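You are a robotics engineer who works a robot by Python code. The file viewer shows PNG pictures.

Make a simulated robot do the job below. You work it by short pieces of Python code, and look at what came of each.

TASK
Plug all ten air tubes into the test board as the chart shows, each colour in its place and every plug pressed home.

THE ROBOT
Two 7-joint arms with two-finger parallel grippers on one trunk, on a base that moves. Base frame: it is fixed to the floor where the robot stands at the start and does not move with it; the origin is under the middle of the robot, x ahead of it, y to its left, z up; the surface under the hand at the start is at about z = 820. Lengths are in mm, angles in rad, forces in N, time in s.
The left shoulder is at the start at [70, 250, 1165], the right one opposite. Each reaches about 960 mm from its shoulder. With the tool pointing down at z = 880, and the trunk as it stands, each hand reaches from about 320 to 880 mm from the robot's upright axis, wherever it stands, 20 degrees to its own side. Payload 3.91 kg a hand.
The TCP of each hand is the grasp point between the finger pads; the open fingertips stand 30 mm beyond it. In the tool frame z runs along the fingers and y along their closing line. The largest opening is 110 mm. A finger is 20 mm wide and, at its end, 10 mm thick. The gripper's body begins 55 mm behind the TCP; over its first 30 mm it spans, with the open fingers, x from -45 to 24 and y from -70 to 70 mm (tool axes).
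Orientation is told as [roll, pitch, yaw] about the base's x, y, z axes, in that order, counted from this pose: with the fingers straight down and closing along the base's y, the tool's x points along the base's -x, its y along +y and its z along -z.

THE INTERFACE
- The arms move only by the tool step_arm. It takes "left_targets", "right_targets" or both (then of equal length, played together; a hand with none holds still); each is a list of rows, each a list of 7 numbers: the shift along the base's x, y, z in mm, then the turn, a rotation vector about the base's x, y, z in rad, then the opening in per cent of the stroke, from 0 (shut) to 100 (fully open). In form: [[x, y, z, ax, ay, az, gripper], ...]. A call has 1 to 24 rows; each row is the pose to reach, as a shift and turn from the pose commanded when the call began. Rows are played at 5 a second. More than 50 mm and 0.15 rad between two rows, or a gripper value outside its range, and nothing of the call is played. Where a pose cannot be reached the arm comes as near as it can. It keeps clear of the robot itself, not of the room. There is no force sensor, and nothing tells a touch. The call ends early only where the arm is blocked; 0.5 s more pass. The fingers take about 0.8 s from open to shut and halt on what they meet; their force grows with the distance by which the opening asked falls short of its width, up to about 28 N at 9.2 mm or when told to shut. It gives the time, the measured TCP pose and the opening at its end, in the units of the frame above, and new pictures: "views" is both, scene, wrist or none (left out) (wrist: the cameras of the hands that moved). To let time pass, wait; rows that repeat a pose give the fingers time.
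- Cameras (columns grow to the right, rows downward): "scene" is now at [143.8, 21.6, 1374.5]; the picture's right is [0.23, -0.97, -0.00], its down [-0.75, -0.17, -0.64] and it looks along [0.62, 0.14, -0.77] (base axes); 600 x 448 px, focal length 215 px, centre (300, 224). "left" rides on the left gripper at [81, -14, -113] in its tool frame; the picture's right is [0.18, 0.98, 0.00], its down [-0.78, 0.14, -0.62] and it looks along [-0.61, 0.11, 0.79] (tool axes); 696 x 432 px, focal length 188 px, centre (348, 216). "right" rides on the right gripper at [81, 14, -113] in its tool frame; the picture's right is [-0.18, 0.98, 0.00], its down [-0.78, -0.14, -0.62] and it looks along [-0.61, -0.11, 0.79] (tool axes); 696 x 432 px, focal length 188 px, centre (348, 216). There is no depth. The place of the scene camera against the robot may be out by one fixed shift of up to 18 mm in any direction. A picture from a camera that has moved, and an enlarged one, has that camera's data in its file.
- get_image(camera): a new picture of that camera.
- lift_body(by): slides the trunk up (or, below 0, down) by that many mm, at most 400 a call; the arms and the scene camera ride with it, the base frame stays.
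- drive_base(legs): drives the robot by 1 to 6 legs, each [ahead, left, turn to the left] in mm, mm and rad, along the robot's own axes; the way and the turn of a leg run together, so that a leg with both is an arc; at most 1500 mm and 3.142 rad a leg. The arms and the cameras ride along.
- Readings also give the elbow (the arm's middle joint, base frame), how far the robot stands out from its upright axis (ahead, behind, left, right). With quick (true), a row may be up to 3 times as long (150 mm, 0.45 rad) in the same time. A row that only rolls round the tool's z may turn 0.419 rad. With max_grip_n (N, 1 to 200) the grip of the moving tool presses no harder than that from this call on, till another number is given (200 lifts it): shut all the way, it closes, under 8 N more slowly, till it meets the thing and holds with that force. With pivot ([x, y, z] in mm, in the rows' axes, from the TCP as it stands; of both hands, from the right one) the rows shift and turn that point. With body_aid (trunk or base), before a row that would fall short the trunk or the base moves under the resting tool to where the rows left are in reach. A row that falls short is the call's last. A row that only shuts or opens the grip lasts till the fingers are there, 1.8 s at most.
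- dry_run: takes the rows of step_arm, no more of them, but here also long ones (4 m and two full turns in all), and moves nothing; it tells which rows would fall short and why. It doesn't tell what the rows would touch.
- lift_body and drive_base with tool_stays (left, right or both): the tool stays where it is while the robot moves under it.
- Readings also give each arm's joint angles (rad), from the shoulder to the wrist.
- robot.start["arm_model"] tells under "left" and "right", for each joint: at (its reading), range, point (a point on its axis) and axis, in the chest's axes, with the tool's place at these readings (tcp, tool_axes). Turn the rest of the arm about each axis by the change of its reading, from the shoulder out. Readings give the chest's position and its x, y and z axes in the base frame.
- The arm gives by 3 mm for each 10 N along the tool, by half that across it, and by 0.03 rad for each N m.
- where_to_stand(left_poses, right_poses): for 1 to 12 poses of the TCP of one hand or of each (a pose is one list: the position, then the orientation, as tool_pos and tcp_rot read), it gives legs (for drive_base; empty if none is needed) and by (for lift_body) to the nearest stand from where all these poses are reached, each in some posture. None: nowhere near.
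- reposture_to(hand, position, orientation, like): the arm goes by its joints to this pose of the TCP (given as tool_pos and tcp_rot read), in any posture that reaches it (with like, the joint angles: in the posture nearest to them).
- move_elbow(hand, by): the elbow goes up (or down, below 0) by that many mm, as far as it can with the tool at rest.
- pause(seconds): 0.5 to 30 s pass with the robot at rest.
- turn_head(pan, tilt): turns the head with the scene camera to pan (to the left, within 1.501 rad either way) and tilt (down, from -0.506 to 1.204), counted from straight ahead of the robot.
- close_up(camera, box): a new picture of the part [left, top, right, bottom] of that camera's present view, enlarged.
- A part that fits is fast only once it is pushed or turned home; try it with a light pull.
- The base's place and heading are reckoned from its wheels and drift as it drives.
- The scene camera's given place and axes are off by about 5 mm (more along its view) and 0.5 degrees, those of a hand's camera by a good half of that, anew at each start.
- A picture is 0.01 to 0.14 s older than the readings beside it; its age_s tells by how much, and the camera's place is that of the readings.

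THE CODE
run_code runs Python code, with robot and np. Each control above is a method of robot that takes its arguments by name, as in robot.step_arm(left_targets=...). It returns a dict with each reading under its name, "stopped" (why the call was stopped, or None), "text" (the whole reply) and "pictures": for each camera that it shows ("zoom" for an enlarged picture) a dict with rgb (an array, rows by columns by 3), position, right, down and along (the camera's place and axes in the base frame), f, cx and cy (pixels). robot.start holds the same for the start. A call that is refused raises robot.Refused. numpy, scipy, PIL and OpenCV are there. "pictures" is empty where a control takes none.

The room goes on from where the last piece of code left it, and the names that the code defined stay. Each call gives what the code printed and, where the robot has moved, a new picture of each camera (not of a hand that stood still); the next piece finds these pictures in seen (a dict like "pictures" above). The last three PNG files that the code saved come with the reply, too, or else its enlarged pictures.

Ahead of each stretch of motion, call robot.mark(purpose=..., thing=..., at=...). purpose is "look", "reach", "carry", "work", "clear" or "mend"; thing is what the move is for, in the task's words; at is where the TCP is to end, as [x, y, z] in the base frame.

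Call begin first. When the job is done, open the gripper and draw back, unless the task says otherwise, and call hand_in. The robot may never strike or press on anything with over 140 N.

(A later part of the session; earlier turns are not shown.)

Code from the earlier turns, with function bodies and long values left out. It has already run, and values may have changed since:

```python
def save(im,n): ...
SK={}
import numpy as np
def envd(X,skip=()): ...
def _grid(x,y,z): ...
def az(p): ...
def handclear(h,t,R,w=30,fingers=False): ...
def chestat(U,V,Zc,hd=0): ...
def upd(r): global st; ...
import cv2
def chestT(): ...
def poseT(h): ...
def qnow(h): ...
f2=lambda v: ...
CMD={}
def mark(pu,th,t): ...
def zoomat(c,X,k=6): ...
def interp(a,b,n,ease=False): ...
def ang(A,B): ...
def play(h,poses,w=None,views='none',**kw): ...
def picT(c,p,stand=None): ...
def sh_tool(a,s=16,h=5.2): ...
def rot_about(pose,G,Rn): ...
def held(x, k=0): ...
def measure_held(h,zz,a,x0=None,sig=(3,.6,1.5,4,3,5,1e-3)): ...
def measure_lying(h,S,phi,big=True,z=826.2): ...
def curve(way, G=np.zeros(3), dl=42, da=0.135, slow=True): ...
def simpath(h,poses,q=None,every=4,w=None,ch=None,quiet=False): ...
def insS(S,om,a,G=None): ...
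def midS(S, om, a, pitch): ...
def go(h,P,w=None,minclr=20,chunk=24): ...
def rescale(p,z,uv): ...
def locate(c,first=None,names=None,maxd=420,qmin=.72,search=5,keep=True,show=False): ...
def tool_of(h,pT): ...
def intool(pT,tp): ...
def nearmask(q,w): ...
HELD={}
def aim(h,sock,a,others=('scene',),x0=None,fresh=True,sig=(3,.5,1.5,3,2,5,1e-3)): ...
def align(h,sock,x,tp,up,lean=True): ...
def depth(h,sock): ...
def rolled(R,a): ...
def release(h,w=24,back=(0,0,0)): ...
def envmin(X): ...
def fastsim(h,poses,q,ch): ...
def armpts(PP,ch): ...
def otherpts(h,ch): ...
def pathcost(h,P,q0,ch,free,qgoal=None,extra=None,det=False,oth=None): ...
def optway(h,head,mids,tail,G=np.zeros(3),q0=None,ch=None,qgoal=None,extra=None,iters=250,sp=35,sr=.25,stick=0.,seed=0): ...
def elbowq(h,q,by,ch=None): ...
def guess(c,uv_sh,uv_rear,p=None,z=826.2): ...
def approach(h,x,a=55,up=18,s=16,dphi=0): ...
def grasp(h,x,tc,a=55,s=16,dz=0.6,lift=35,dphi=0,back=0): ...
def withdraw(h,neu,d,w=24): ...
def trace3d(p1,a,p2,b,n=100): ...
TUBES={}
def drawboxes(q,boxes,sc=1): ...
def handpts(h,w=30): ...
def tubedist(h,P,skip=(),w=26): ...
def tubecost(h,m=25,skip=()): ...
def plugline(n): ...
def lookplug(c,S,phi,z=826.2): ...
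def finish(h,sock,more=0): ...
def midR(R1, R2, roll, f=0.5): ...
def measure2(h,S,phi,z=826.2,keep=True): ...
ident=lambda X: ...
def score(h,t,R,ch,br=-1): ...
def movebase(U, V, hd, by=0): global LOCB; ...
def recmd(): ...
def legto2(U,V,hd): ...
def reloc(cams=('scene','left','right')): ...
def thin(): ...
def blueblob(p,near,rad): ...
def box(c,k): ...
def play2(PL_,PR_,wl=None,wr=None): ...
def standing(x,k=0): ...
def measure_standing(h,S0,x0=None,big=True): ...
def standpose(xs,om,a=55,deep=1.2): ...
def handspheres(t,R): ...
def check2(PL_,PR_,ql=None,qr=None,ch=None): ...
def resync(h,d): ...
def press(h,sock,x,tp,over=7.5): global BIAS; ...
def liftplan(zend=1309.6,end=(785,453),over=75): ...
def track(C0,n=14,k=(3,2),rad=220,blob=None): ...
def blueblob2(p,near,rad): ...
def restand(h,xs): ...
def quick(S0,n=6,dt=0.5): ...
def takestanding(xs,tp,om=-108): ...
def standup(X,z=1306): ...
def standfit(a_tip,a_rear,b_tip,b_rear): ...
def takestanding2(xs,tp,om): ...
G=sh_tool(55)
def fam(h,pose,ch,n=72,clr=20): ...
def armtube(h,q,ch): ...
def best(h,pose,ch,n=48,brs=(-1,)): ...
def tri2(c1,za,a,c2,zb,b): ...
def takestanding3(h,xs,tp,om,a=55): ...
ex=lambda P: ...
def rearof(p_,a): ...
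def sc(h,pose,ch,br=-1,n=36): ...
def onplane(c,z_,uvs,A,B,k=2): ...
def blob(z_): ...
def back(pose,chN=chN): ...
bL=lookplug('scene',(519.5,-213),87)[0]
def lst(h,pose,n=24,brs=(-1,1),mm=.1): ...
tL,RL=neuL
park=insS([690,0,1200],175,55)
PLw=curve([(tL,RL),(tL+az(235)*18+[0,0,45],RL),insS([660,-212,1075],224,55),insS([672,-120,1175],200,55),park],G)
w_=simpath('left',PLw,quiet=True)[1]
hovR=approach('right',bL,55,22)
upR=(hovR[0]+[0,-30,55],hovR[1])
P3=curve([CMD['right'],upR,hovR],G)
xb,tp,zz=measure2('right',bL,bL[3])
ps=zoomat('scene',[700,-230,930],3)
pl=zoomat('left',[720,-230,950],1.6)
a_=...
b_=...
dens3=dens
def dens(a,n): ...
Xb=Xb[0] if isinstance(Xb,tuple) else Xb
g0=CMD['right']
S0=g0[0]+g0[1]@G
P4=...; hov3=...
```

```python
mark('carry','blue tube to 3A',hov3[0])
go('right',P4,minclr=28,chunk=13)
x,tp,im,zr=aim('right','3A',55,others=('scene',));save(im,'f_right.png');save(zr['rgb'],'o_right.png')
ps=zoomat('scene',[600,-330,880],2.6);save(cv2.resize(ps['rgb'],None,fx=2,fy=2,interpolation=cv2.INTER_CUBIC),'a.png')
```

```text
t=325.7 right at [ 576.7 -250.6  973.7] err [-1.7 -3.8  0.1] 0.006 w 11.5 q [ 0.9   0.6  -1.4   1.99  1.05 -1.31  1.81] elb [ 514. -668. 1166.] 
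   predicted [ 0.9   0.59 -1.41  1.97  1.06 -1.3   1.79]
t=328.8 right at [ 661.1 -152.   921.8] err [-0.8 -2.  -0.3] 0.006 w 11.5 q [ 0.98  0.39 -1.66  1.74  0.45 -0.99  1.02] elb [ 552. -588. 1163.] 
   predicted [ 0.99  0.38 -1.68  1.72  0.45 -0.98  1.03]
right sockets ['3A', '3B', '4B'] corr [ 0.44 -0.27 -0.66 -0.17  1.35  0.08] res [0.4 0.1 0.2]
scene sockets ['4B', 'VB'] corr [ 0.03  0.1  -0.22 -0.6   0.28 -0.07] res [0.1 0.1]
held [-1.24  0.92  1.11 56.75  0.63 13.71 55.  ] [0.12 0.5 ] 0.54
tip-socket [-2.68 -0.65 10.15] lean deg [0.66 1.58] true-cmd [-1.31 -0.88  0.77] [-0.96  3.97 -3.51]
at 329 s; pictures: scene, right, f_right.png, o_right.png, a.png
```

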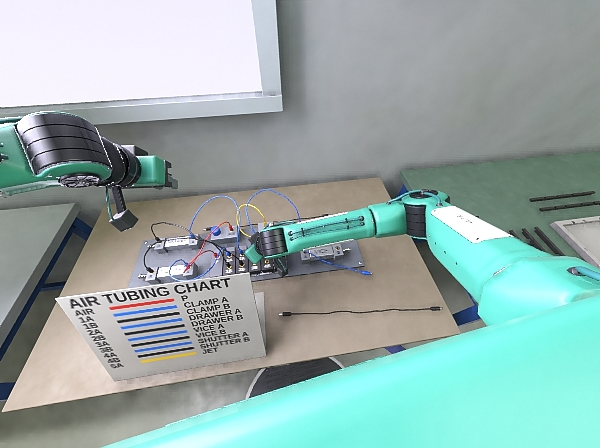

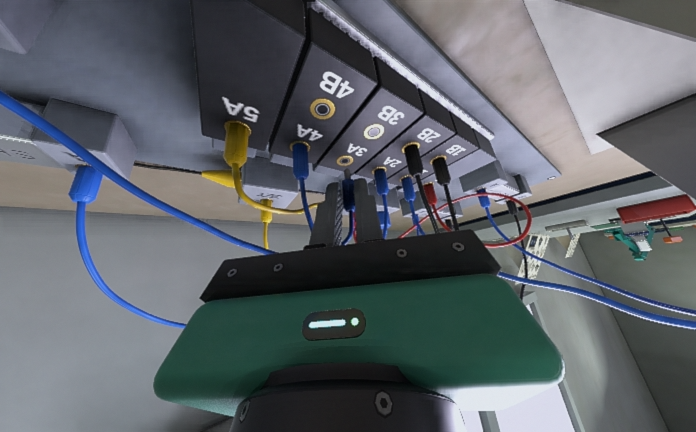

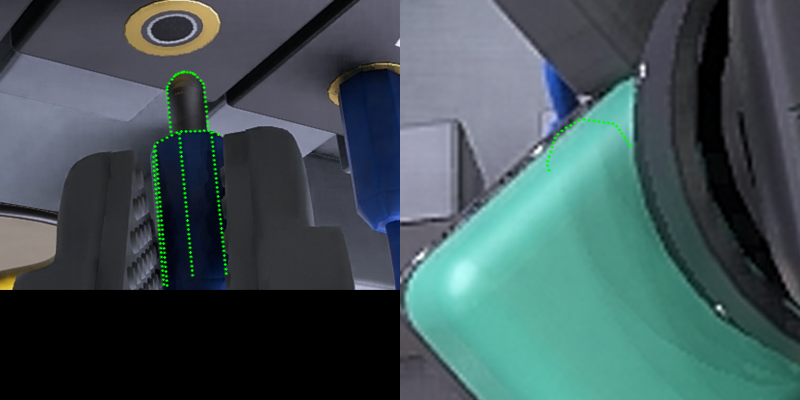

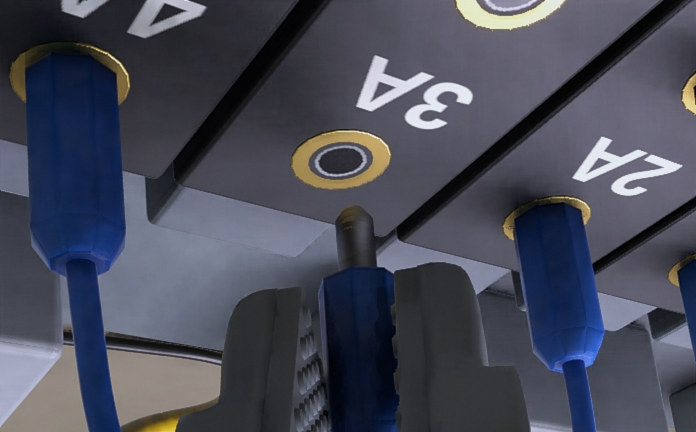

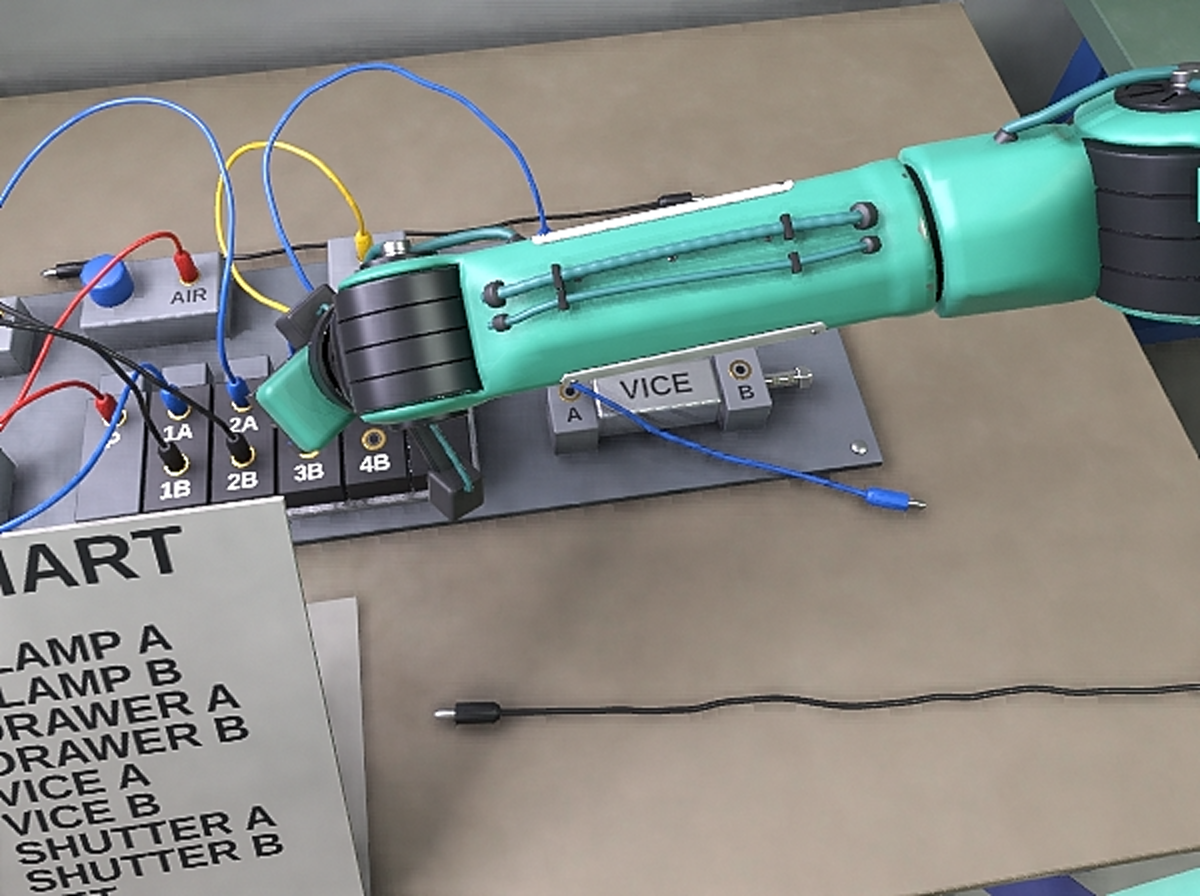

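```python
x,tp,im,zr=aim('right','3A',55,others=(),x0=[-0.7,0.5,0.5,56,0.5,0,55],sig=(3,.6,.6,2,2,5,1e-3));save(im,'f_right.png')
```

```text
right sockets ['3A', '3B', '4B'] corr [ 0.44 -0.27 -0.66 -0.17  1.35  0.07] res [0.4 0.1 0.2]
held [-1.21  0.92  1.08 56.91  0.53 13.72 55.  ] [0.14] 0.45
tip-socket [-2.62 -0.62 10.13] lean deg [0.85 1.61] true-cmd [-1.32 -0.89  0.77] [-0.97  3.96 -3.51]
at 329 s; pictures: f_right.png
```

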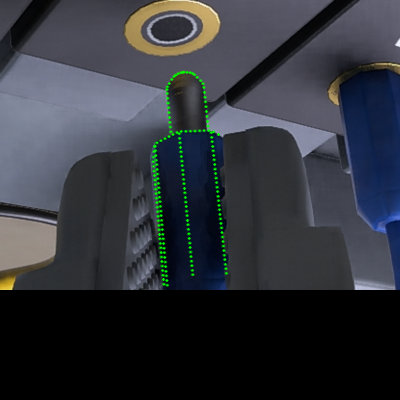

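```python
x[2]=0.8;x[3]=56.2
mark('work','press blue plug into 3A',CMD['right'][0]-[0,0,23])
neu=press('right','3A',x,tp,8.5)
```

```text
t=330.4 right at [ 662.2 -149.2  899.3] err [-2.4 -0.4  9.4] 0.018 w 11.5 q [ 0.95  0.37 -1.68  1.68  0.41 -0.94  1.03] elb [ 544. -577. 1155.] 
right sockets ['3B', '4B'] corr [-0.98  0.11 -0.79  0.4  -0.01 -0.77] res [0.3 0.3]
  shoulder-socket (by hand pose) [-0.87  0.21  0.68] true-cmd [-2.62 -1.14  9.54]
t=331.1 right at [ 662.6 -149.2  899.7] err [-2.  -0.3 -0.8] 0.007 w 11.5 q [ 0.96  0.37 -1.68  1.68  0.43 -0.95  1.02] elb [ 548. -580. 1158.] 
right sockets ['3B', '4B'] corr [-1.04 -0.84 -1.22  0.58 -0.65  0.23] res [0.2 0.3]
  shoulder-socket (by hand pose) [-1.07 -0.15  0.48] true-cmd [-2.25 -1.2  -0.87]
pull moved it -0.19
at 331 s; pictures: scene, right, g.png
```

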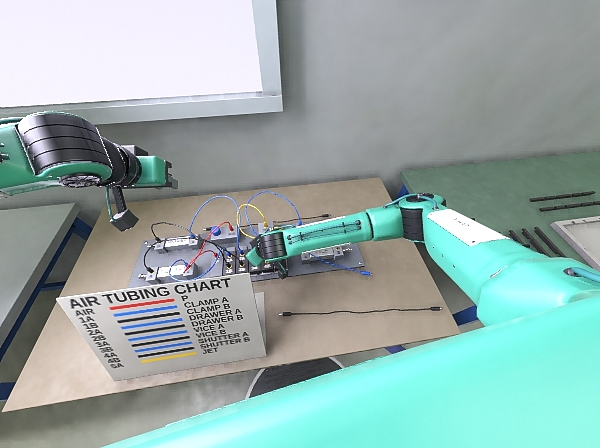

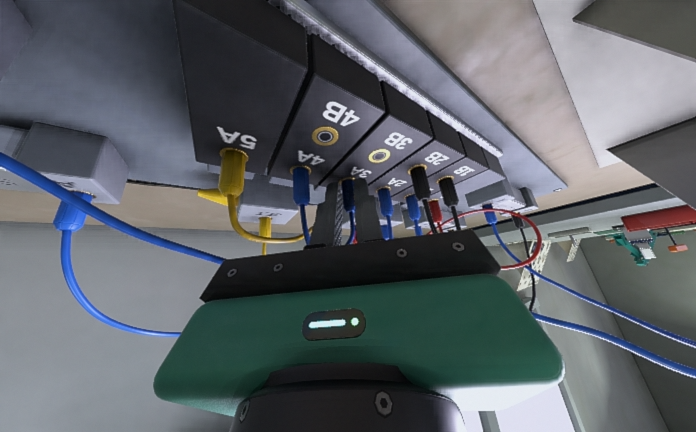

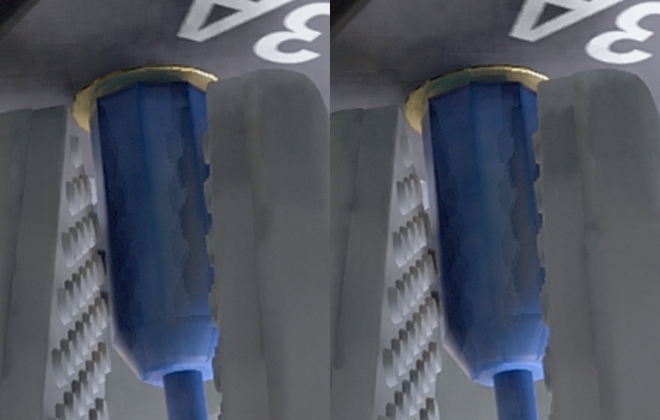

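```python
t0,R0=neu;t0=t0+[-0.8,-0.2,0]
g2=(t0+[0,0,-12.5],R0)
play('right',interp(CMD['right'],g2,3)+[g2])
neu=finish('right','3A')
```

```text
t=332.0 right at [ 661.4 -150.3  897.6] err [-2.4 -1.2 11.4] 0.95 w 11.6 q [ 0.94  0.37 -1.68  1.68  0.39 -0.94  1.03] elb [ 547. -579. 1154.] 
Traceback (most recent call last):
  File "code184", line 3, in <module>
    play('right',interp(CMD['right'],g2,3)+[g2])
    ~~~~^^^^^^^^^^^^^^^^^^^^^^^^^^^^^^^^^^^^^^^^
RuntimeError: short: None
at 332 s; pictures: scene
```

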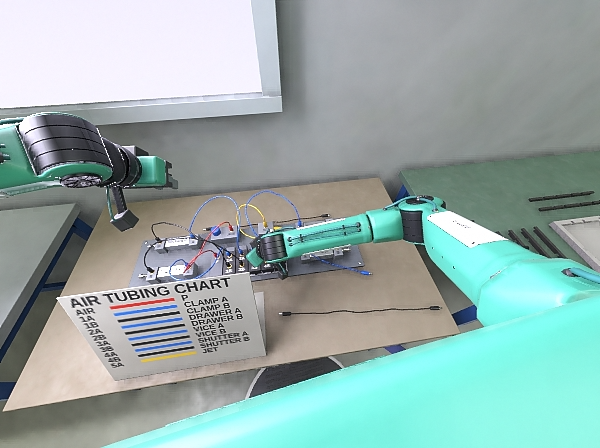

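```python
R0=np.diag([-1.,1,-1]);print(ang(poseT('right')[1],CMD['right'][1]));assert ang(poseT('right')[1],CMD['right'][1])<.05
neu=finish('right','3A')
```

```text
0.021961479285198385
right sockets ['3B', '4B'] corr [ 0.42 -0.16 -0.3   0.2   0.46  0.11] res [0.1 0. ]
  shoulder-socket (by hand pose) [-1.12 -0.08 -0.52] true-cmd [-2.11 -1.32 12.03]
t=332.9 right at [ 661.9 -150.   898.1] err [-1.9 -0.9 -1.1] 0.007 w 11.5 q [ 0.97  0.37 -1.69  1.69  0.43 -0.96  1.03] elb [ 550. -578. 1158.] 
right sockets ['3B', '4B'] corr [-0.61 -0.25 -1.06  0.18 -0.22  0.23] res [0.2 0.2]
  shoulder-socket (by hand pose) [-1.23 -0.23 -1.38] true-cmd [-1.61 -0.97 -1.44]
pull moved it -0.86
at 333 s; pictures: scene, g.png
```

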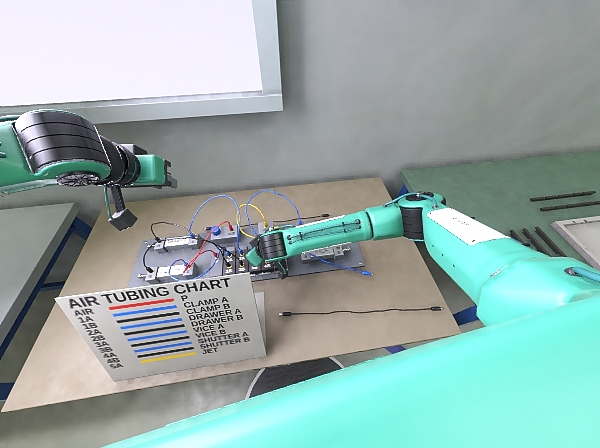

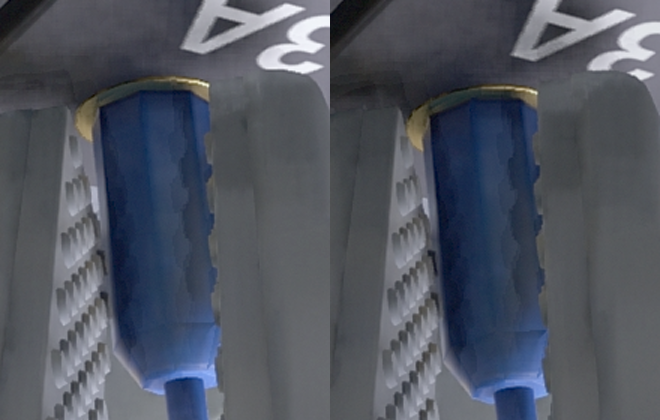

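```python
gs=guess('scene',(455,251),(433,247),p=ps) if False else None
bR=lookplug('scene',(546,-530),-108);save(bR[1] if isinstance(bR[1],np.ndarray) else bR[1]['rgb'],'fit.png');bR=bR[0]
for a_ in (55,50,46,42):
  for dp in (0,8,14,20):
    g=approach('right',bR,a_,0,16,dp);print(a_,dp,handclear('right',*g),best('right',g,chestT()))
```

```text
scene sockets ['VB'] corr [ 0.03  0.11 -0.02 -0.59  0.15  0.08] res [0.]
scene plug [ 554.76 -530.72  826.2  -110.41   -0.01   24.24] [0.36]
55 0 (-0.1, 'body:vice') br-1 sw[-165,90] sw60 mg0.25 clr32 tube103 q[ 1.24  0.4  -2.31  1.5   1.42 -1.66  0.19]
55 8 (-3.2, 'body:vice') br-1 sw[-172,90] sw68 mg0.25 clr34 tube107 q[ 1.17  0.44 -2.21  1.56  1.23 -1.76  0.14]
55 14 (-8.6, 'body:vice') br-1 sw[-180,82] sw68 mg0.24 clr40 tube115 q[ 1.17  0.44 -2.24  1.6   1.16 -1.76  0.12]
55 20 (-0.9, 'body:vice') br-1 sw[-180,172] sw-165 mg0.24 clr48 tube125 q[-0.1  -0.16 -0.12  1.64 -1.12 -1.74 -1.43]
50 0 (4.2, 'body:vice') br-1 sw[-165,90] sw68 mg0.33 clr47 tube120 q[ 1.19  0.5  -2.18  1.56  1.3  -1.68  0.19]
50 8 (0.2, 'body:vice') br-1 sw[-172,90] sw68 mg0.32 clr49 tube123 q[ 1.19  0.49 -2.21  1.61  1.21 -1.69  0.15]
50 14 (-2.1, 'body:vice') br-1 sw[-180,90] sw68 mg0.31 clr54 tube130 q[ 1.19  0.48 -2.23  1.65  1.14 -1.7   0.12]
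50 20 (-0.9, 'body:vice') br-1 sw[-180,172] sw68 mg0.30 clr61 tube139 q[ 1.19  0.48 -2.25  1.69  1.06 -1.7   0.08]
46 0 (6.6, 'body:vice') br-1 sw[-172,98] sw68 mg0.39 clr58 tube134 q[ 1.2   0.54 -2.18  1.61  1.28 -1.62  0.19]
46 8 (4.5, 'body:vice') br-1 sw[-180,98] sw68 mg0.36 clr60 tube137 q[ 1.2   0.53 -2.2   1.66  1.19 -1.63  0.15]
46 14 (3.0, 'body:vice') br-1 sw[-180,172] sw68 mg0.34 clr65 tube143 q[ 1.2   0.52 -2.22  1.69  1.12 -1.64  0.11]
46 20 (3.0, 'body:vice') br-1 sw[-180,172] sw68 mg0.33 clr71 tube151 q[ 1.2   0.52 -2.24  1.73  1.04 -1.65  0.07]
42 0 (11.8, 'body:vice') br-1 sw[-172,105] sw68 mg0.39 clr68 tube147 q[ 1.21  0.57 -2.18  1.66  1.25 -1.56  0.19]
42 8 (10.3, 'body:vice') br-1 sw[-180,105] sw68 mg0.37 clr71 tube152 q[ 1.21  0.57 -2.2   1.7   1.17 -1.58  0.14]
42 14 (7.8, 'body:vice') br-1 sw[-180,172] sw68 mg0.35 clr75 tube156 q[ 1.21  0.56 -2.22  1.73  1.09 -1.58  0.1 ]
42 20 (7.8, 'body:vice') br-1 sw[-180,172] sw68 mg0.33 clr80 tube163 q[ 1.21  0.56 -2.23  1.77  1.02 -1.59  0.06]
at 333 s; pictures: fit.png
```

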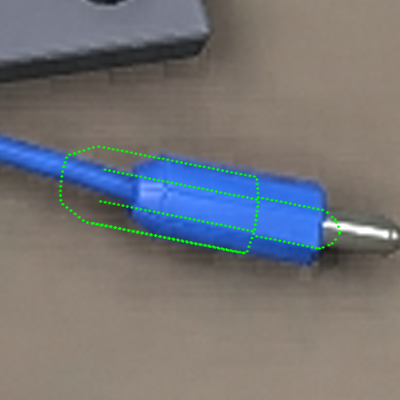

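```python
o=lookplug('scene',(551,-540),-110);save(o[1],'fit.png');bR=o[0]
def fineclear(h,t,R,w=24):
    out={}
    parts={'rail':_grid(np.linspace(-24,24,7),np.linspace(-70,70,29),[-55,-62,-70]),'body':_grid(np.linspace(-24,24,7),np.linspace(-62,62,25),[-70,-85,-100]),'block':_grid([-45,-35],np.linspace(-20,20,9),[-56,-70,-85,-100]),'fing':_grid([-10,10],[-w/2-15,w/2+15],np.linspace(-55,10,8)),'cam':handpts(h)[2]}
    for k,X_ in parts.items():
        ds=envd(X_@R.T+t,skip=('table',));n=min(ds,key=lambda k:ds[k].min());out[k]=f'{ds[n].min():.0f} {n}'
    return out
for a_ in (48,45,42,39):
  for dp in (-6,0,10):
    g=approach('right',bR,a_,0,16,dp);print(a_,dp,fineclear('right',*g))
  for om in (-90,-110,-130): print('   VA',om,fineclear('right',*insS(SK['VA'],om,a_)),best('right',insS(SK['VA'],om,a_),chestT()))
```

```text
scene sockets ['VB'] corr [ 0.03  0.11 -0.02 -0.59  0.15  0.08] res [0.]
scene plug [ 551.9  -540.44  826.2  -109.32   -0.01   27.55] [0.25]
48 -6 {'rail': '11 rodv', 'body': '12 vice', 'block': '3 vice', 'fing': '8 board', 'cam': '124 vice'}
48 0 {'rail': '10 vice', 'body': '11 vice', 'block': '9 vice', 'fing': '8 board', 'cam': '125 vice'}
48 10 {'rail': '5 vice', 'body': '11 vice', 'block': '26 vice', 'fing': '8 board', 'cam': '129 vice'}
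   VA -90 {'rail': '57 vice', 'body': '68 vice', 'block': '97 vice', 'fing': '18 vice', 'cam': '53 vice'} br-1 sw[-180,172] sw82 mg0.82 clr117 tube184 q[ 1.    0.85 -1.71  1.7   1.76 -0.5  -0.98]
   VA -110 {'rail': '57 vice', 'body': '68 vice', 'block': '97 vice', 'fing': '18 vice', 'cam': '55 vice'} br-1 sw[-180,172] sw82 mg0.68 clr117 tube211 q[ 0.97  0.89 -1.75  1.83  0.96 -0.36  0.03]
   VA -130 {'rail': '57 vice', 'body': '68 vice', 'block': '97 vice', 'fing': '18 vice', 'cam': '89 vice'} br-1 sw[-180,172] sw90 mg0.58 clr128 tube232 q[ 0.83  0.88 -1.63  1.93  0.3  -0.58  0.83]
45 -6 {'rail': '15 rodv', 'body': '17 vice', 'block': '4 vice', 'fing': '9 board', 'cam': '129 vice'}
45 0 {'rail': '15 vice', 'body': '16 vice', 'block': '12 vice', 'fing': '9 board', 'cam': '130 vice'}
45 10 {'rail': '10 vice', 'body': '15 vice', 'block': '28 vice', 'fing': '9 board', 'cam': '133 vice'}
   VA -90 {'rail': '52 vice', 'body': '63 vice', 'block': '95 vice', 'fing': '16 vice', 'cam': '46 vice'} br-1 sw[-180,172] sw82 mg0.84 clr109 tube186 q[ 0.98  0.86 -1.7   1.68  1.88 -0.48 -1.11]
   VA -110 {'rail': '52 vice', 'body': '63 vice', 'block': '95 vice', 'fing': '16 vice', 'cam': '49 vice'} br-1 sw[-180,172] sw98 mg0.69 clr109 tube214 q[ 0.62  0.89 -1.31  1.82  1.1  -0.48 -0.31]
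   VA -130 {'rail': '52 vice', 'body': '63 vice', 'block': '95 vice', 'fing': '16 vice', 'cam': '85 vice'} br-1 sw[-180,172] sw90 mg0.59 clr122 tube235 q[ 0.8   0.89 -1.62  1.93  0.2  -0.53  0.89]
42 -6 {'rail': '19 rodv', 'body': '23 vice', 'block': '7 vice', 'fing': '10 board', 'cam': '134 vice'}
42 0 {'rail': '19 rodv', 'body': '21 vice', 'block': '14 vice', 'fing': '10 board', 'cam': '135 vice'}
42 10 {'rail': '14 vice', 'body': '19 vice', 'block': '28 vice', 'fing': '10 board', 'cam': '137 vice'}
   VA -90 {'rail': '48 vice', 'body': '58 vice', 'block': '92 vice', 'fing': '15 vice', 'cam': '39 vice'} br-1 sw[-180,172] sw82 mg0.85 clr102 tube189 q[ 0.95  0.87 -1.68  1.66  2.01 -0.47 -1.25]
   VA -110 {'rail': '48 vice', 'body': '58 vice', 'block': '92 vice', 'fing': '15 vice', 'cam': '43 vice'} br-1 sw[-180,172] sw82 mg0.71 clr102 tube216 q[ 0.91  0.91 -1.71  1.81  1.03 -0.23 -0.09]
   VA -130 {'rail': '48 vice', 'body': '58 vice', 'block': '92 vice', 'fing': '15 vice', 'cam': '81 board'} br-1 sw[-180,172] sw120 mg0.59 clr116 tube237 q[ 0.19  0.75 -0.85  1.92  0.52 -0.63  0.14]
39 -6 {'rail': '22 rodv', 'body': '28 vice', 'block': '11 vice', 'fing': '11 board', 'cam': '139 vice'}
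39 0 {'rail': '22 rodv', 'body': '26 vice', 'block': '17 vice', 'fing': '11 board', 'cam': '140 vice'}
39 10 {'rail': '18 vice', 'body': '23 vice', 'block': '30 vice', 'fing': '11 board', 'cam': '141 vice'}
   VA -90 {'rail': '43 vice', 'body': '53 vice', 'block': '90 vice', 'fing': '13 vice', 'cam': '31 rodv'} br-1 sw[-180,172] sw82 mg0.71 clr94 tube190 q[ 0.92  0.87 -1.66  1.64  2.15 -0.47 -1.4 ]
   VA -110 {'rail': '43 vice', 'body': '53 vice', 'block': '90 vice', 'fing': '13 vice', 'cam': '38 vice'} br-1 sw[-180,172] sw75 mg0.67 clr95 tube218 q[ 1.03  0.89 -1.89  1.79  0.7  -0.08  0.3 ]
   VA -130 {'rail': '43 vice', 'body': '53 vice', 'block': '90 vice', 'fing': '13 vice', 'cam': '73 board'} br-1 sw[-180,172] sw128 mg0.61 clr110 tube240 q[ 0.07  0.67 -0.69  1.91  0.58 -0.61 -0.04]
at 333 s; pictures: fit.png
```

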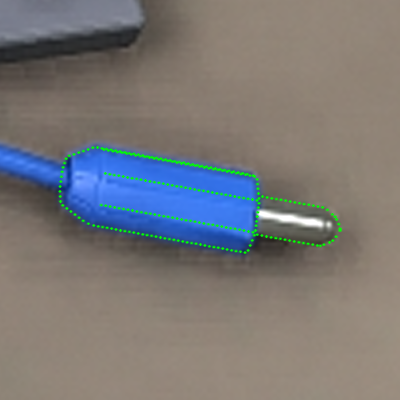

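```python
A3=44;G3=sh_tool(A3)
TUBES['tmp']=dens3(np.array([(677,-136,895),(680,-145,945),(678,-185,975),(660,-250,950),(630,-330,905),(598,-420,855)],float))[0]
t,R=neu;hovR=approach('right',bR,A3,22,16,5);upR=(hovR[0]+[-8,-8,60],hovR[1])
res=[]
for by in (0,):
  for sd in (0,1,2):
    Pw=optway('right',[(t,R),(t+az(228)*32+[0,0,38],R)],[insS([610,-290,1000],240,50),midS([560,-470,990],-112,46,40)],[upR,hovR],G=G3,extra=tubecost('right',m=20),iters=200,sp=15,sr=.15,stick=.1,seed=sd)
    res.append(Pw);print(tubedist('right',Pw).round(0))
```

```text
rows 19 cost 10.54 margin 0.23(j4) arm 46 hand 7 self 172 other 200 step 0.17 min|q6| 0.99 err 0.003 qend [ 1.24  0.59 -2.19  1.74  1.2  -1.63  0.17] elbow [ 567. -660. 1254.]
  vias [array([ 606., -295.,  995.]), array([ 573., -469.,  979.])]
[ -2.   8.  16.  23.  37.  60.  70.  77.  83.  89.  95. 102. 109. 118. 128. 113.  77.  51.  37.]
rows 19 cost 10.46 margin 0.25(j6) arm 46 hand 7 self 185 other 200 step 0.12 min|q6| 0.99 err 0.003 qend [ 1.18  0.62 -2.11  1.74  1.15 -1.68  0.14] elbow [ 556. -671. 1240.]
  vias [array([ 609., -293.,  991.]), array([ 562., -463.,  977.])]
[ -2.   8.  15.  21.  33.  56.  66.  75.  83.  91.  98. 105. 113. 121. 132. 111.  77.  51.  37.]
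rows 20 cost 10.53 margin 0.24(j4) arm 46 hand 7 self 185 other 200 step 0.15 min|q6| 0.86 err 0.003 qend [ 1.24  0.59 -2.19  1.74  1.2  -1.63  0.17] elbow [ 567. -660. 1254.]
  vias [array([ 603., -296.,  986.]), array([ 567., -473.,  983.])]
[ -2.   9.  16.  20.  35.  55.  64.  72.  78.  85.  91.  98. 106. 115. 125. 133. 114.  77.  51.  37.]
at 333 s; pictures: none, as the robot has not moved
```

```python
Pw=res[1]
mark('clear','blue tube in 3A',Pw[5][0])
play('right',[(t,R),(t,R)]+Pw[:7],[0,24]+[24]*7)
mark('reach','free plug of the blue tube for VICE A',hovR[0])
go('right',Pw[7:],26)
xb,tp,zz=measure2('right',bR,bR[3])
```

```text
t=336.0 right at [ 588.5 -328.5 1027.7] err [-2.4 -2.2  0.8] 0.008 w 24.6 q [ 1.19  0.82 -1.72  2.27  0.74 -1.23  0.83] elb [ 521. -737. 1271.] 
t=339.5 right at [ 559.1 -514.3  873. ] err [-1.5 -2.2  1.5] 0.004 w 26.0 q [ 1.18  0.64 -2.1   1.76  1.14 -1.69  0.15] elb [ 550. -677. 1239.] 
   predicted [ 1.17  0.62 -2.1   1.73  1.15 -1.69  0.14]
right sockets ['SB'] corr [ 0.58 -0.49  1.19  1.46  1.71 -0.01] res [0.1]
plug [ 552.34 -540.04  826.2  -109.68    0.02   33.82] [0.06] 0.59 free z 825.9 true-cmd [-0.8 -2.1  0.5]
at 340 s; pictures: scene, right, fit.png
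```

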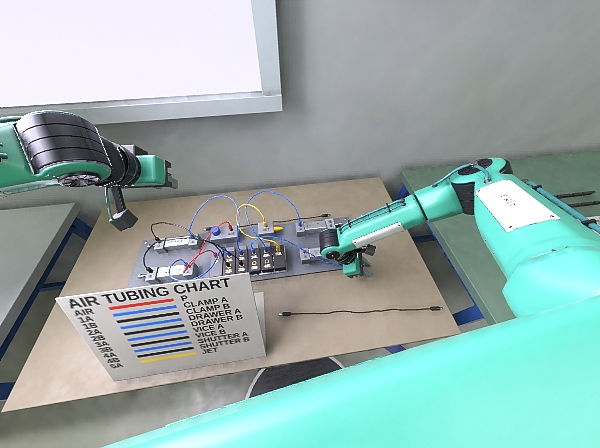

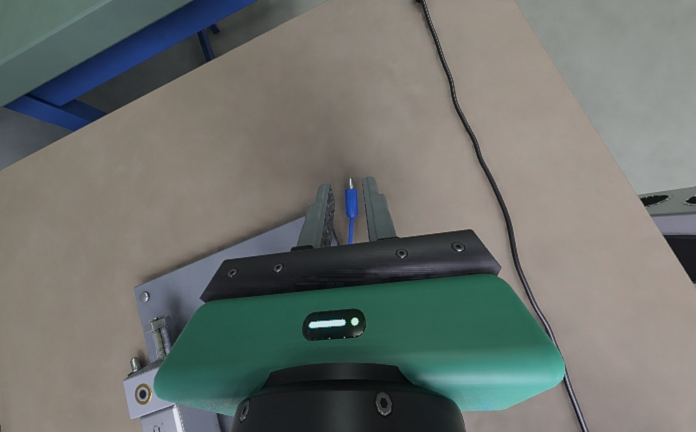

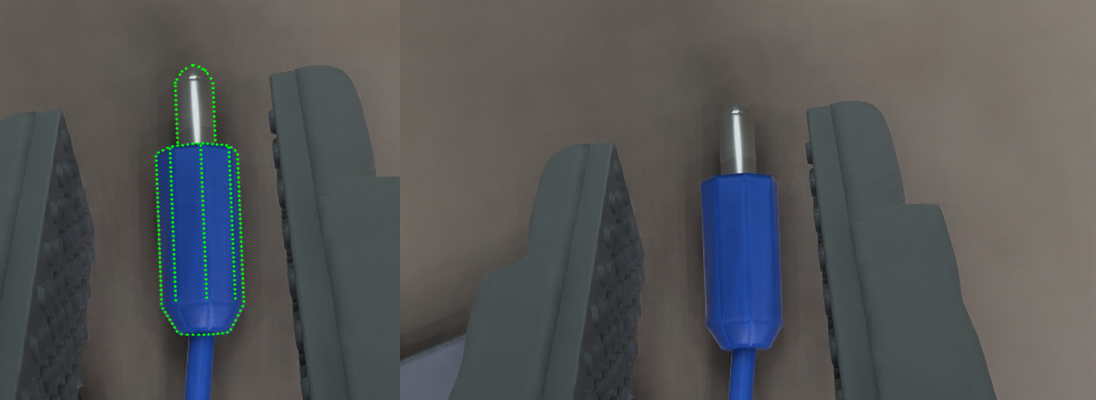

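```python
o=grasp('right',xb,tp[0],a=A3,s=17.5,dz=0.5,dphi=4)
print(HELD['right'])
g0=CMD['right'];S0=g0[0]+g0[1]@G3;del TUBES['tmp']
hv=insS(SK['VA']+[0,0,23],-112,A3)
P5=optway('right',[g0,midS(S0+[6,22,40],-107,A3,3)],[midS([595,-440,930],-122,A3,35),midS([640,-360,945],-128,A3,68)],[insS(SK['VA']+[0,-3,55],-115,A3),hv],G=G3,extra=tubecost('right'),iters=100,sp=6,sr=.06,stick=.2)
print(tubedist('right',P5).round(0),[handclear('right',*p_,w=12,fingers=True)[0] for p_ in P5])
```

```text
t=341.1 right at [ 561.  -510.6  851.9] err [-1.7 -2.3  1.9] 0.007 w 11.9 q [ 1.14  0.61 -2.09  1.68  1.14 -1.67  0.15] elb [ 552. -665. 1223.] 
held [ 0.78 -0.35 -0.68 44.77 -1.66 29.23 44.  ] [0.1] 0.5
[ 0.8 -0.4 -0.7 44.8 -1.7 29.2 44. ]
rows 16 cost 4.82 margin 0.31(j6) arm 84 hand 1 self 263 other 298 step 0.17 min|q6| 0.29 err 0.002 qend [ 1.01  0.91 -1.78  1.88  0.82 -0.29  0.21] elbow [ 474. -768. 1234.]
  vias [array([ 595., -439.,  930.]), array([ 640., -360.,  944.])]
[137. 145. 158. 166. 173. 177. 176. 165. 148. 132. 121. 108.  94.  83.  78.  77.] [15.0, 39.7, 47.3, 47.4, 55.5, 64.4, 71.6, 77.5, 80.5, 81.9, 81.7, 78.4, 71.1, 60.3, 39.7, 24.9]
at 341 s; pictures: scene, right, 1415_zoom.png
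```

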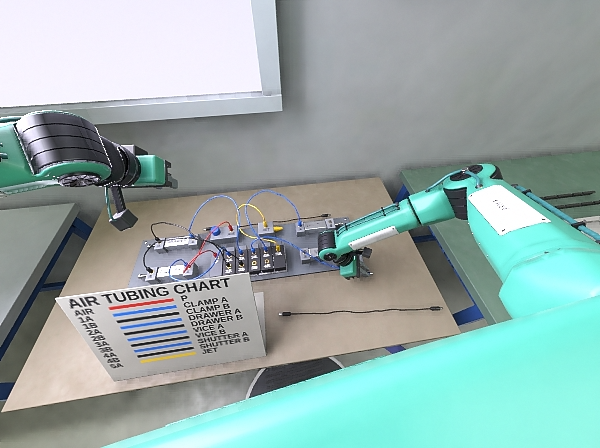

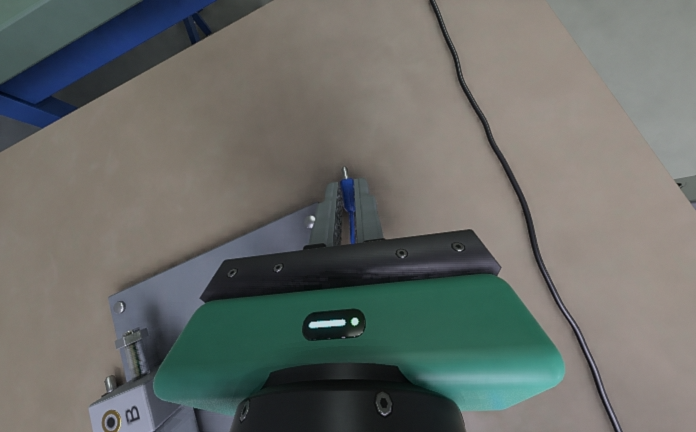

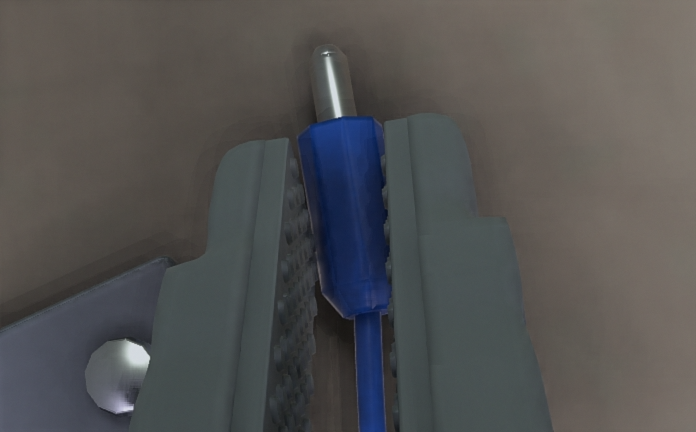

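```python
mark('carry','blue tube to VICE A',hv[0])
go('right',P5)
x,tp,im,zr=aim('right','VA',A3,others=('scene',));save(im,'f_right.png');save(zr['rgb'],'o_right.png')
ps=zoomat('scene',[680,-250,930],3);save(cv2.resize(ps['rgb'],None,fx=2,fy=2,interpolation=cv2.INTER_CUBIC),'a.png')
```

```text
t=344.7 right at [ 640.6 -343.2  919.9] err [-1.2 -3.  -0.1] 0.007 w 11.9 q [ 0.99  0.93 -1.77  1.89  0.79 -0.29  0.23] elb [ 469. -773. 1234.] 
   predicted [ 1.01  0.91 -1.78  1.88  0.82 -0.29  0.21]
right sockets ['SB', 'VA'] corr [ 0.18 -0.22 -0.52  0.44 -0.12 -0.11] res [0.  0.1]
scene sockets ['3B', '4B', 'SB'] corr [-0.02  0.15 -0.39 -0.58  0.28 -0.16] res [0.  0.2 0.1]
held [  1.27  -0.26  -2.13  44.    -0.57 -13.54  44.  ] [0.11 0.12] 1.06
tip-socket [-0.8  -0.87  9.23] lean deg [ 0.41 -0.07] true-cmd [-2.05 -2.74  1.26] [ 2.69  2.03 -7.26]
at 345 s; pictures: scene, right, f_right.png, o_right.png, a.png
```

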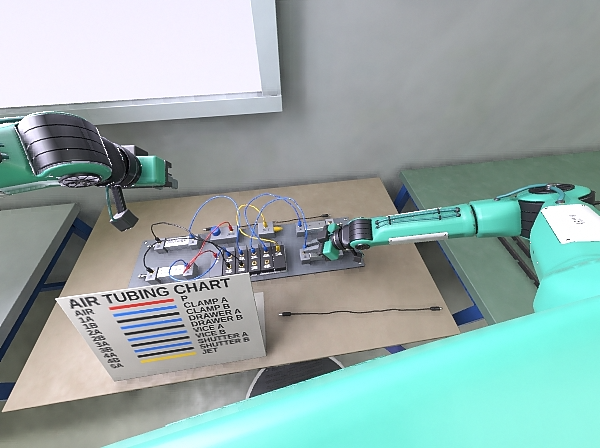

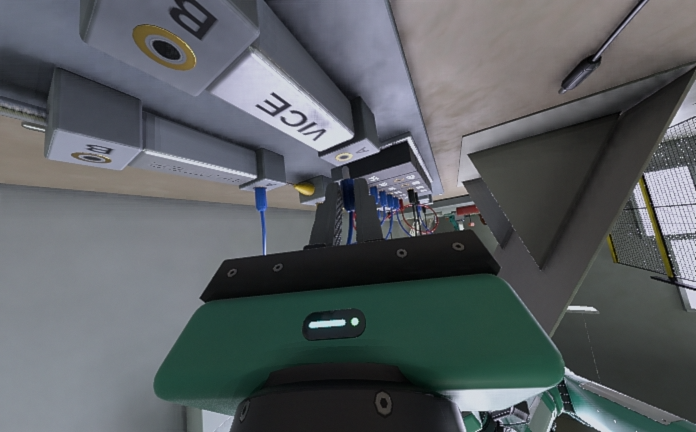

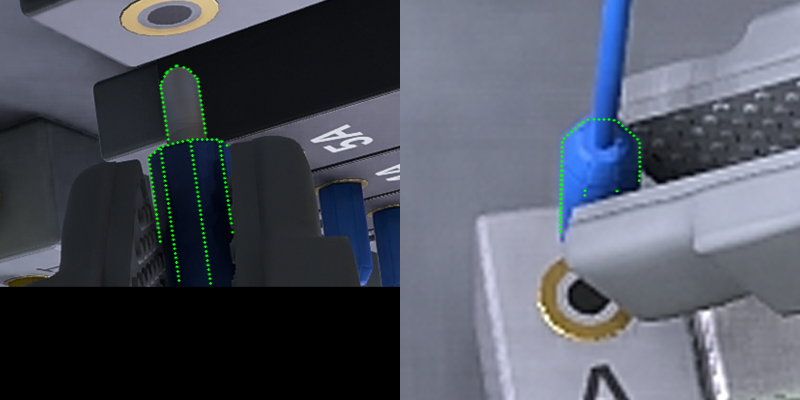

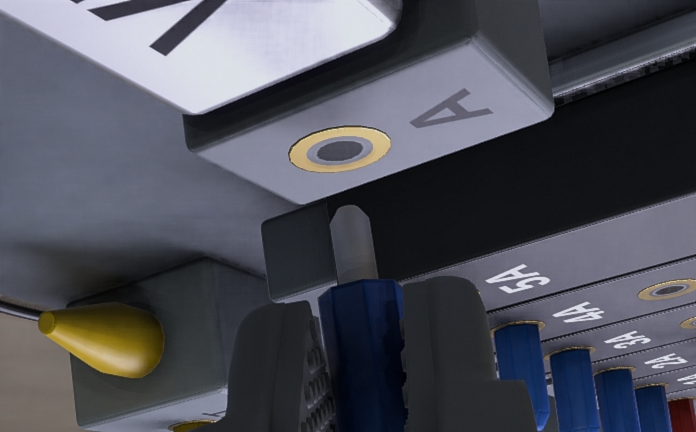

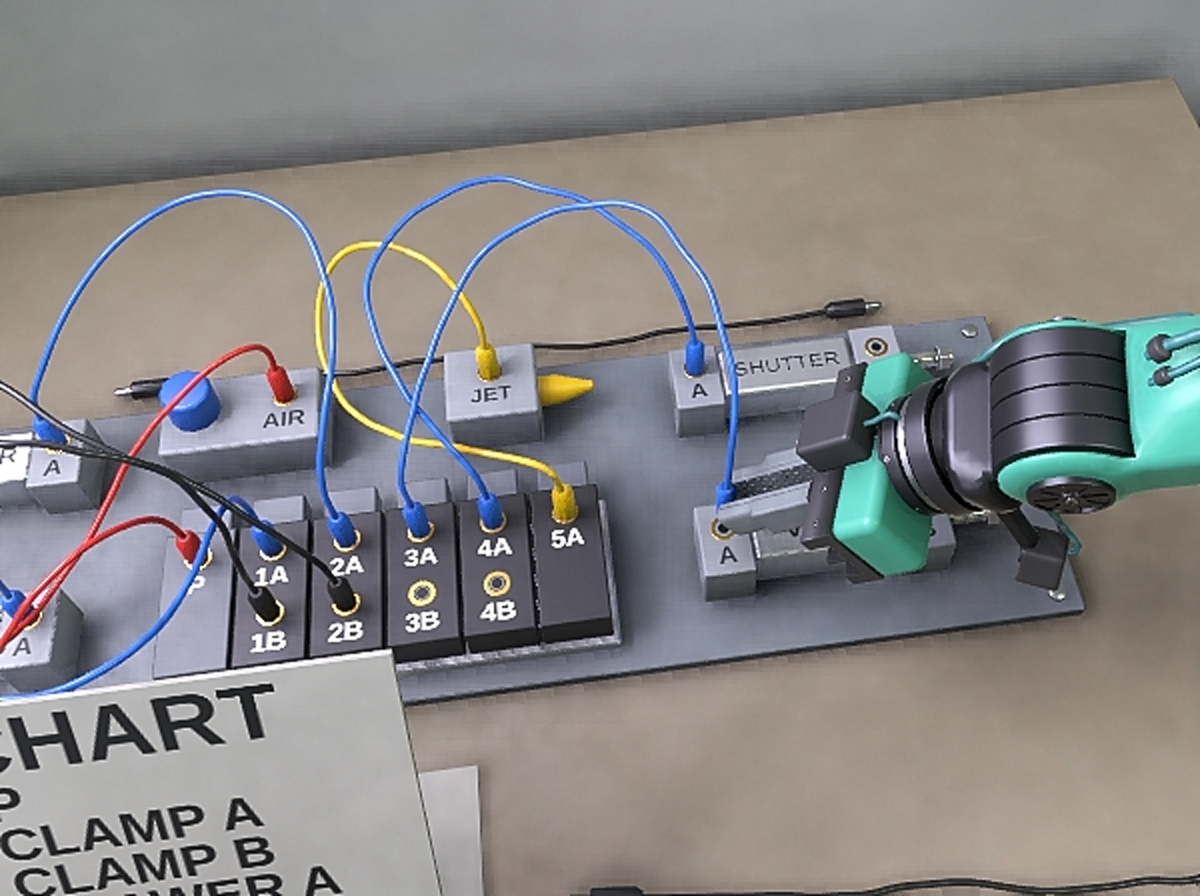

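```python
mark('work','press blue plug into VICE A',CMD['right'][0]-[0,0,23])
neu=press('right','VA',x,tp,9.5)
```

```text
t=347.1 right at [ 641.7 -340.8  895.9] err [-1.2 -1.4  8.4] 0.019 w 11.9 q [ 0.95  0.9  -1.77  1.82  0.78 -0.23  0.21] elb [ 470. -763. 1220.] 
right sockets ['VB'] corr [-0.1  -0.24 -0.22  0.13 -0.12  0.07] res [0.]
  shoulder-socket (by hand pose) [ 1.49  1.36 -2.06] true-cmd [-0.82 -1.88  8.23]
t=347.7 right at [ 641.7 -340.6  896.3] err [-1.1 -1.2  0.1] 0.004 w 11.9 q [ 0.96  0.9  -1.77  1.83  0.78 -0.26  0.22] elb [ 471. -765. 1220.] 
right sockets ['VB'] corr [-0.47 -1.31 -1.2   0.68 -0.58  0.34] res [0.1]
  shoulder-socket (by hand pose) [ 0.37  0.85 -2.45] true-cmd [-1.66 -1.86 -0.43]
pull moved it -0.39
at 348 s; pictures: scene, right, g.png
```

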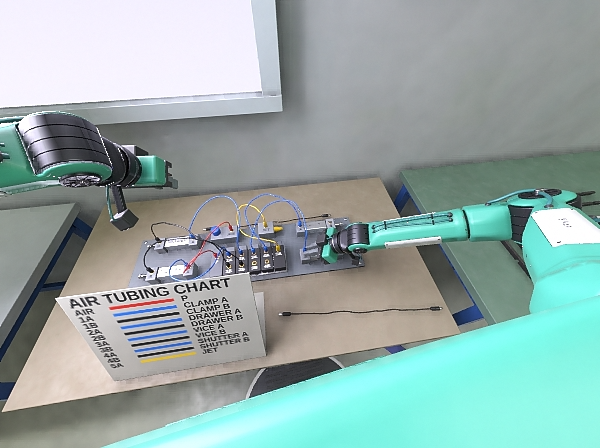

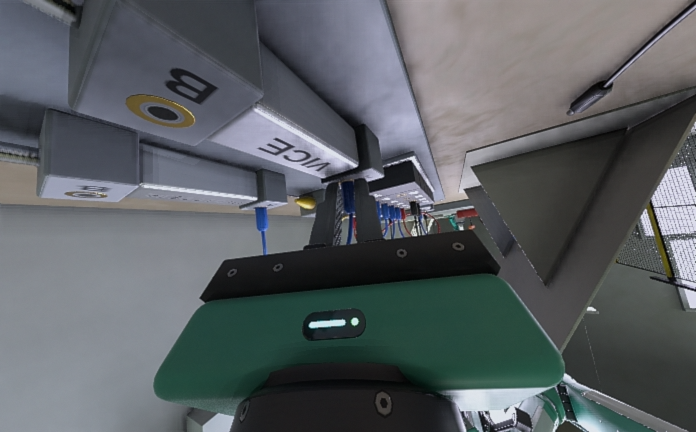

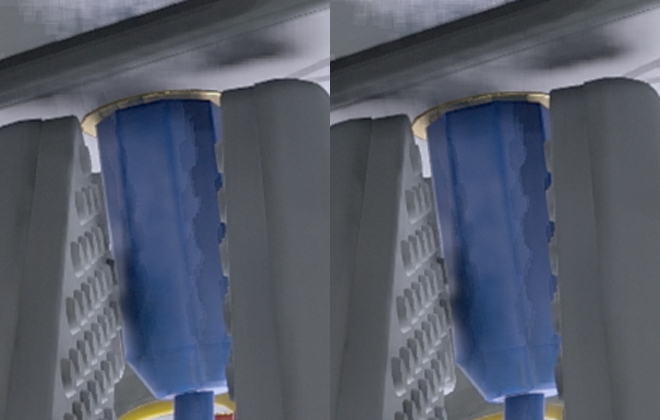

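```python
o=lookplug('scene',(835,-452),-92);save(o[1],'fit.png');k1R=o[0]
ps=zoomat('scene',[680,-250,930],3);pl=zoomat('left',[720,-230,950],1.5)
save(cv2.resize(ps['rgb'],None,fx=2,fy=2,interpolation=cv2.INTER_CUBIC),'a.png');save(cv2.resize(pl['rgb'],None,fx=2,fy=2,interpolation=cv2.INTER_CUBIC),'b.png')
for a_ in (45,40,35):
  for dp in (0,-8,-15):
    g=approach('right',k1R,a_,0,18,dp);print(a_,dp,fineclear('right',*g),tubedist('right',[g]).round(0))
    for Z,hd in ((1375,6),(1290,6),(1230,6),(1300,18)): print('      ',Z,hd,best('right',g,chestat(135,-243,Z,hd)))
```

```text
scene sockets ['3B', '4B', 'SB'] corr [-0.04  0.19 -0.84 -0.69  0.53 -0.29] res [0.2 0.2 0.3]
scene plug [ 835.21 -451.15  826.2   -89.47   -0.02   22.39] [0.27]
45 0 {'rail': '4 shutter', 'body': '15 shutter', 'block': '26 shutter', 'fing': '9 board', 'cam': '118 shutter'} [-25.]
       1375 6 br-1 sw[-180,172] sw68 mg0.46 clr72 tube-17 q[ 1.14  0.06 -2.07  0.57  1.17 -1.49 -0.7 ]
       1290 6 br-1 sw[-180,172] sw68 mg0.38 clr72 tube-18 q[ 1.32  0.2  -2.06  0.91  1.21 -1.63 -0.6 ]
       1230 6 br-1 sw[-180,172] sw68 mg0.30 clr72 tube-18 q[ 1.42  0.25 -2.05  1.05  1.25 -1.7  -0.58]
       1300 18 br-1 sw[-180,172] sw52 mg0.26 clr72 tube-18 q[ 1.44  0.44 -2.31  1.16  1.4  -1.5  -0.42]
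45 -8 {'rail': '4 shutter', 'body': '15 shutter', 'block': '32 board', 'fing': '9 board', 'cam': '120 shutter'} [-10.]
       1375 6 br-1 sw[-180,172] sw60 mg0.28 clr81 tube-8 q[ 1.12 -0.05 -2.19  0.31  1.38 -1.5  -0.74]
       1290 6 br-1 sw[-180,172] sw52 mg0.26 clr81 tube0 q[ 1.38  0.1  -2.3   0.78  1.53 -1.56 -0.56]
       1230 6 br-1 sw[-180,105] sw52 mg0.27 clr81 tube1 q[ 1.51  0.15 -2.29  0.95  1.55 -1.62 -0.53]
       1300 18 br-1 sw[-180,172] sw52 mg0.27 clr81 tube1 q[ 1.42  0.42 -2.29  1.07  1.5  -1.54 -0.39]
45 -15 {'rail': '4 shutter', 'body': '16 shutter', 'block': '37 board', 'fing': '9 board', 'cam': '121 shutter'} [9.]
       1375 6 -
       1290 6 br-1 sw[-180,172] sw60 mg0.35 clr90 tube7 q[ 1.32  0.09 -2.17  0.66  1.47 -1.65 -0.55]
       1230 6 br-1 sw[-172,98] sw60 mg0.29 clr90 tube10 q[ 1.44  0.16 -2.16  0.85  1.5  -1.72 -0.5 ]
       1300 18 br-1 sw[-180,172] sw60 mg0.37 clr90 tube15 q[ 1.35  0.44 -2.14  0.98  1.46 -1.63 -0.37]
40 0 {'rail': '10 shutter', 'body': '22 shutter', 'block': '26 shutter', 'fing': '10 board', 'cam': '122 shutter'} [-21.]
       1375 6 br-1 sw[-180,172] sw60 mg0.38 clr83 tube-7 q[ 1.21  0.1  -2.19  0.67  1.34 -1.4  -0.67]
       1290 6 br-1 sw[-180,172] sw52 mg0.26 clr83 tube-7 q[ 1.44  0.17 -2.31  0.97  1.48 -1.44 -0.57]
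       1230 6 br-1 sw[-180,172] sw52 mg0.26 clr82 tube-7 q[ 1.56  0.22 -2.3   1.1   1.51 -1.5  -0.56]
       1300 18 br-1 sw[-180,172] sw52 mg0.25 clr82 tube-7 q[ 1.47  0.48 -2.31  1.21  1.43 -1.42 -0.43]
40 -8 {'rail': '10 shutter', 'body': '22 shutter', 'block': '37 shutter', 'fing': '10 board', 'cam': '122 shutter'} [-10.]
       1375 6 br-1 sw[-180,172] sw52 mg0.26 clr90 tube8 q[ 1.2   0.03 -2.31  0.51  1.55 -1.41 -0.66]
       1290 6 br-1 sw[-180,172] sw52 mg0.27 clr90 tube7 q[ 1.42  0.15 -2.3   0.86  1.56 -1.49 -0.54]
       1230 6 br-1 sw[-180,112] sw52 mg0.27 clr90 tube7 q[ 1.54  0.2  -2.29  1.01  1.59 -1.55 -0.52]
       1300 18 br-1 sw[-180,172] sw52 mg0.27 clr89 tube7 q[ 1.45  0.46 -2.3   1.13  1.52 -1.46 -0.39]
40 -15 {'rail': '10 shutter', 'body': '22 shutter', 'block': '43 board', 'fing': '10 board', 'cam': '123 shutter'} [9.]
       1375 6 br-1 sw[-180,172] sw90 mg0.25 clr97 tube14 q[ 1.06 -0.01 -1.66  0.29  0.97 -1.56 -0.74]
       1290 6 br-1 sw[-180,172] sw60 mg0.40 clr98 tube22 q[ 1.36  0.15 -2.16  0.76  1.51 -1.58 -0.52]
       1230 6 br-1 sw[-172,105] sw60 mg0.36 clr98 tube22 q[ 1.47  0.21 -2.16  0.92  1.54 -1.65 -0.48]
       1300 18 br-1 sw[-180,172] sw60 mg0.42 clr97 tube22 q[ 1.38  0.49 -2.15  1.06  1.48 -1.56 -0.35]
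35 0 {'rail': '16 shutter', 'body': '28 shutter', 'block': '27 shutter', 'fing': '11 board', 'cam': '122 shutter'} [-6.]
       1375 6 br-1 sw[-180,172] sw52 mg0.26 clr93 tube8 q[ 1.28  0.12 -2.31  0.75  1.5  -1.29 -0.65]
       1290 6 br-1 sw[-180,172] sw52 mg0.26 clr93 tube8 q[ 1.47  0.22 -2.31  1.02  1.52 -1.37 -0.58]
       1230 6 br-1 sw[-180,172] sw52 mg0.26 clr93 tube8 q[ 1.59  0.26 -2.3   1.14  1.55 -1.43 -0.57]
       1300 18 br-1 sw[-180,172] sw60 mg0.39 clr92 tube8 q[ 1.43  0.57 -2.17  1.25  1.35 -1.43 -0.45]
35 -8 {'rail': '16 shutter', 'body': '28 shutter', 'block': '38 shutter', 'fing': '11 board', 'cam': '122 shutter'} [-1.]
       1375 6 br-1 sw[-180,172] sw60 mg0.39 clr99 tube19 q[ 1.22  0.11 -2.17  0.63  1.46 -1.38 -0.63]
       1290 6 br-1 sw[-180,172] sw60 mg0.39 clr99 tube19 q[ 1.4   0.23 -2.17  0.93  1.48 -1.48 -0.54]
       1230 6 br-1 sw[-180,120] sw60 mg0.40 clr99 tube18 q[ 1.52  0.28 -2.17  1.06  1.51 -1.54 -0.51]
       1300 18 br-1 sw[-180,172] sw60 mg0.40 clr98 tube18 q[ 1.41  0.55 -2.16  1.18  1.43 -1.46 -0.39]
35 -15 {'rail': '16 shutter', 'body': '28 shutter', 'block': '46 shutter', 'fing': '11 board', 'cam': '122 shutter'} [12.]
       1375 6 br-1 sw[-180,172] sw68 mg0.47 clr105 tube30 q[ 1.17  0.09 -2.04  0.5   1.4  -1.46 -0.63]
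       1290 6 br-1 sw[-180,172] sw60 mg0.40 clr105 tube30 q[ 1.39  0.2  -2.16  0.85  1.54 -1.51 -0.5 ]
       1230 6 br-1 sw[-172,112] sw60 mg0.41 clr105 tube30 q[ 1.5   0.26 -2.16  0.99  1.57 -1.57 -0.46]
       1300 18 br-1 sw[-180,172] sw60 mg0.41 clr104 tube30 q[ 1.4   0.54 -2.15  1.12  1.5  -1.48 -0.34]
at 348 s; pictures: fit.png, a.png, b.png
```

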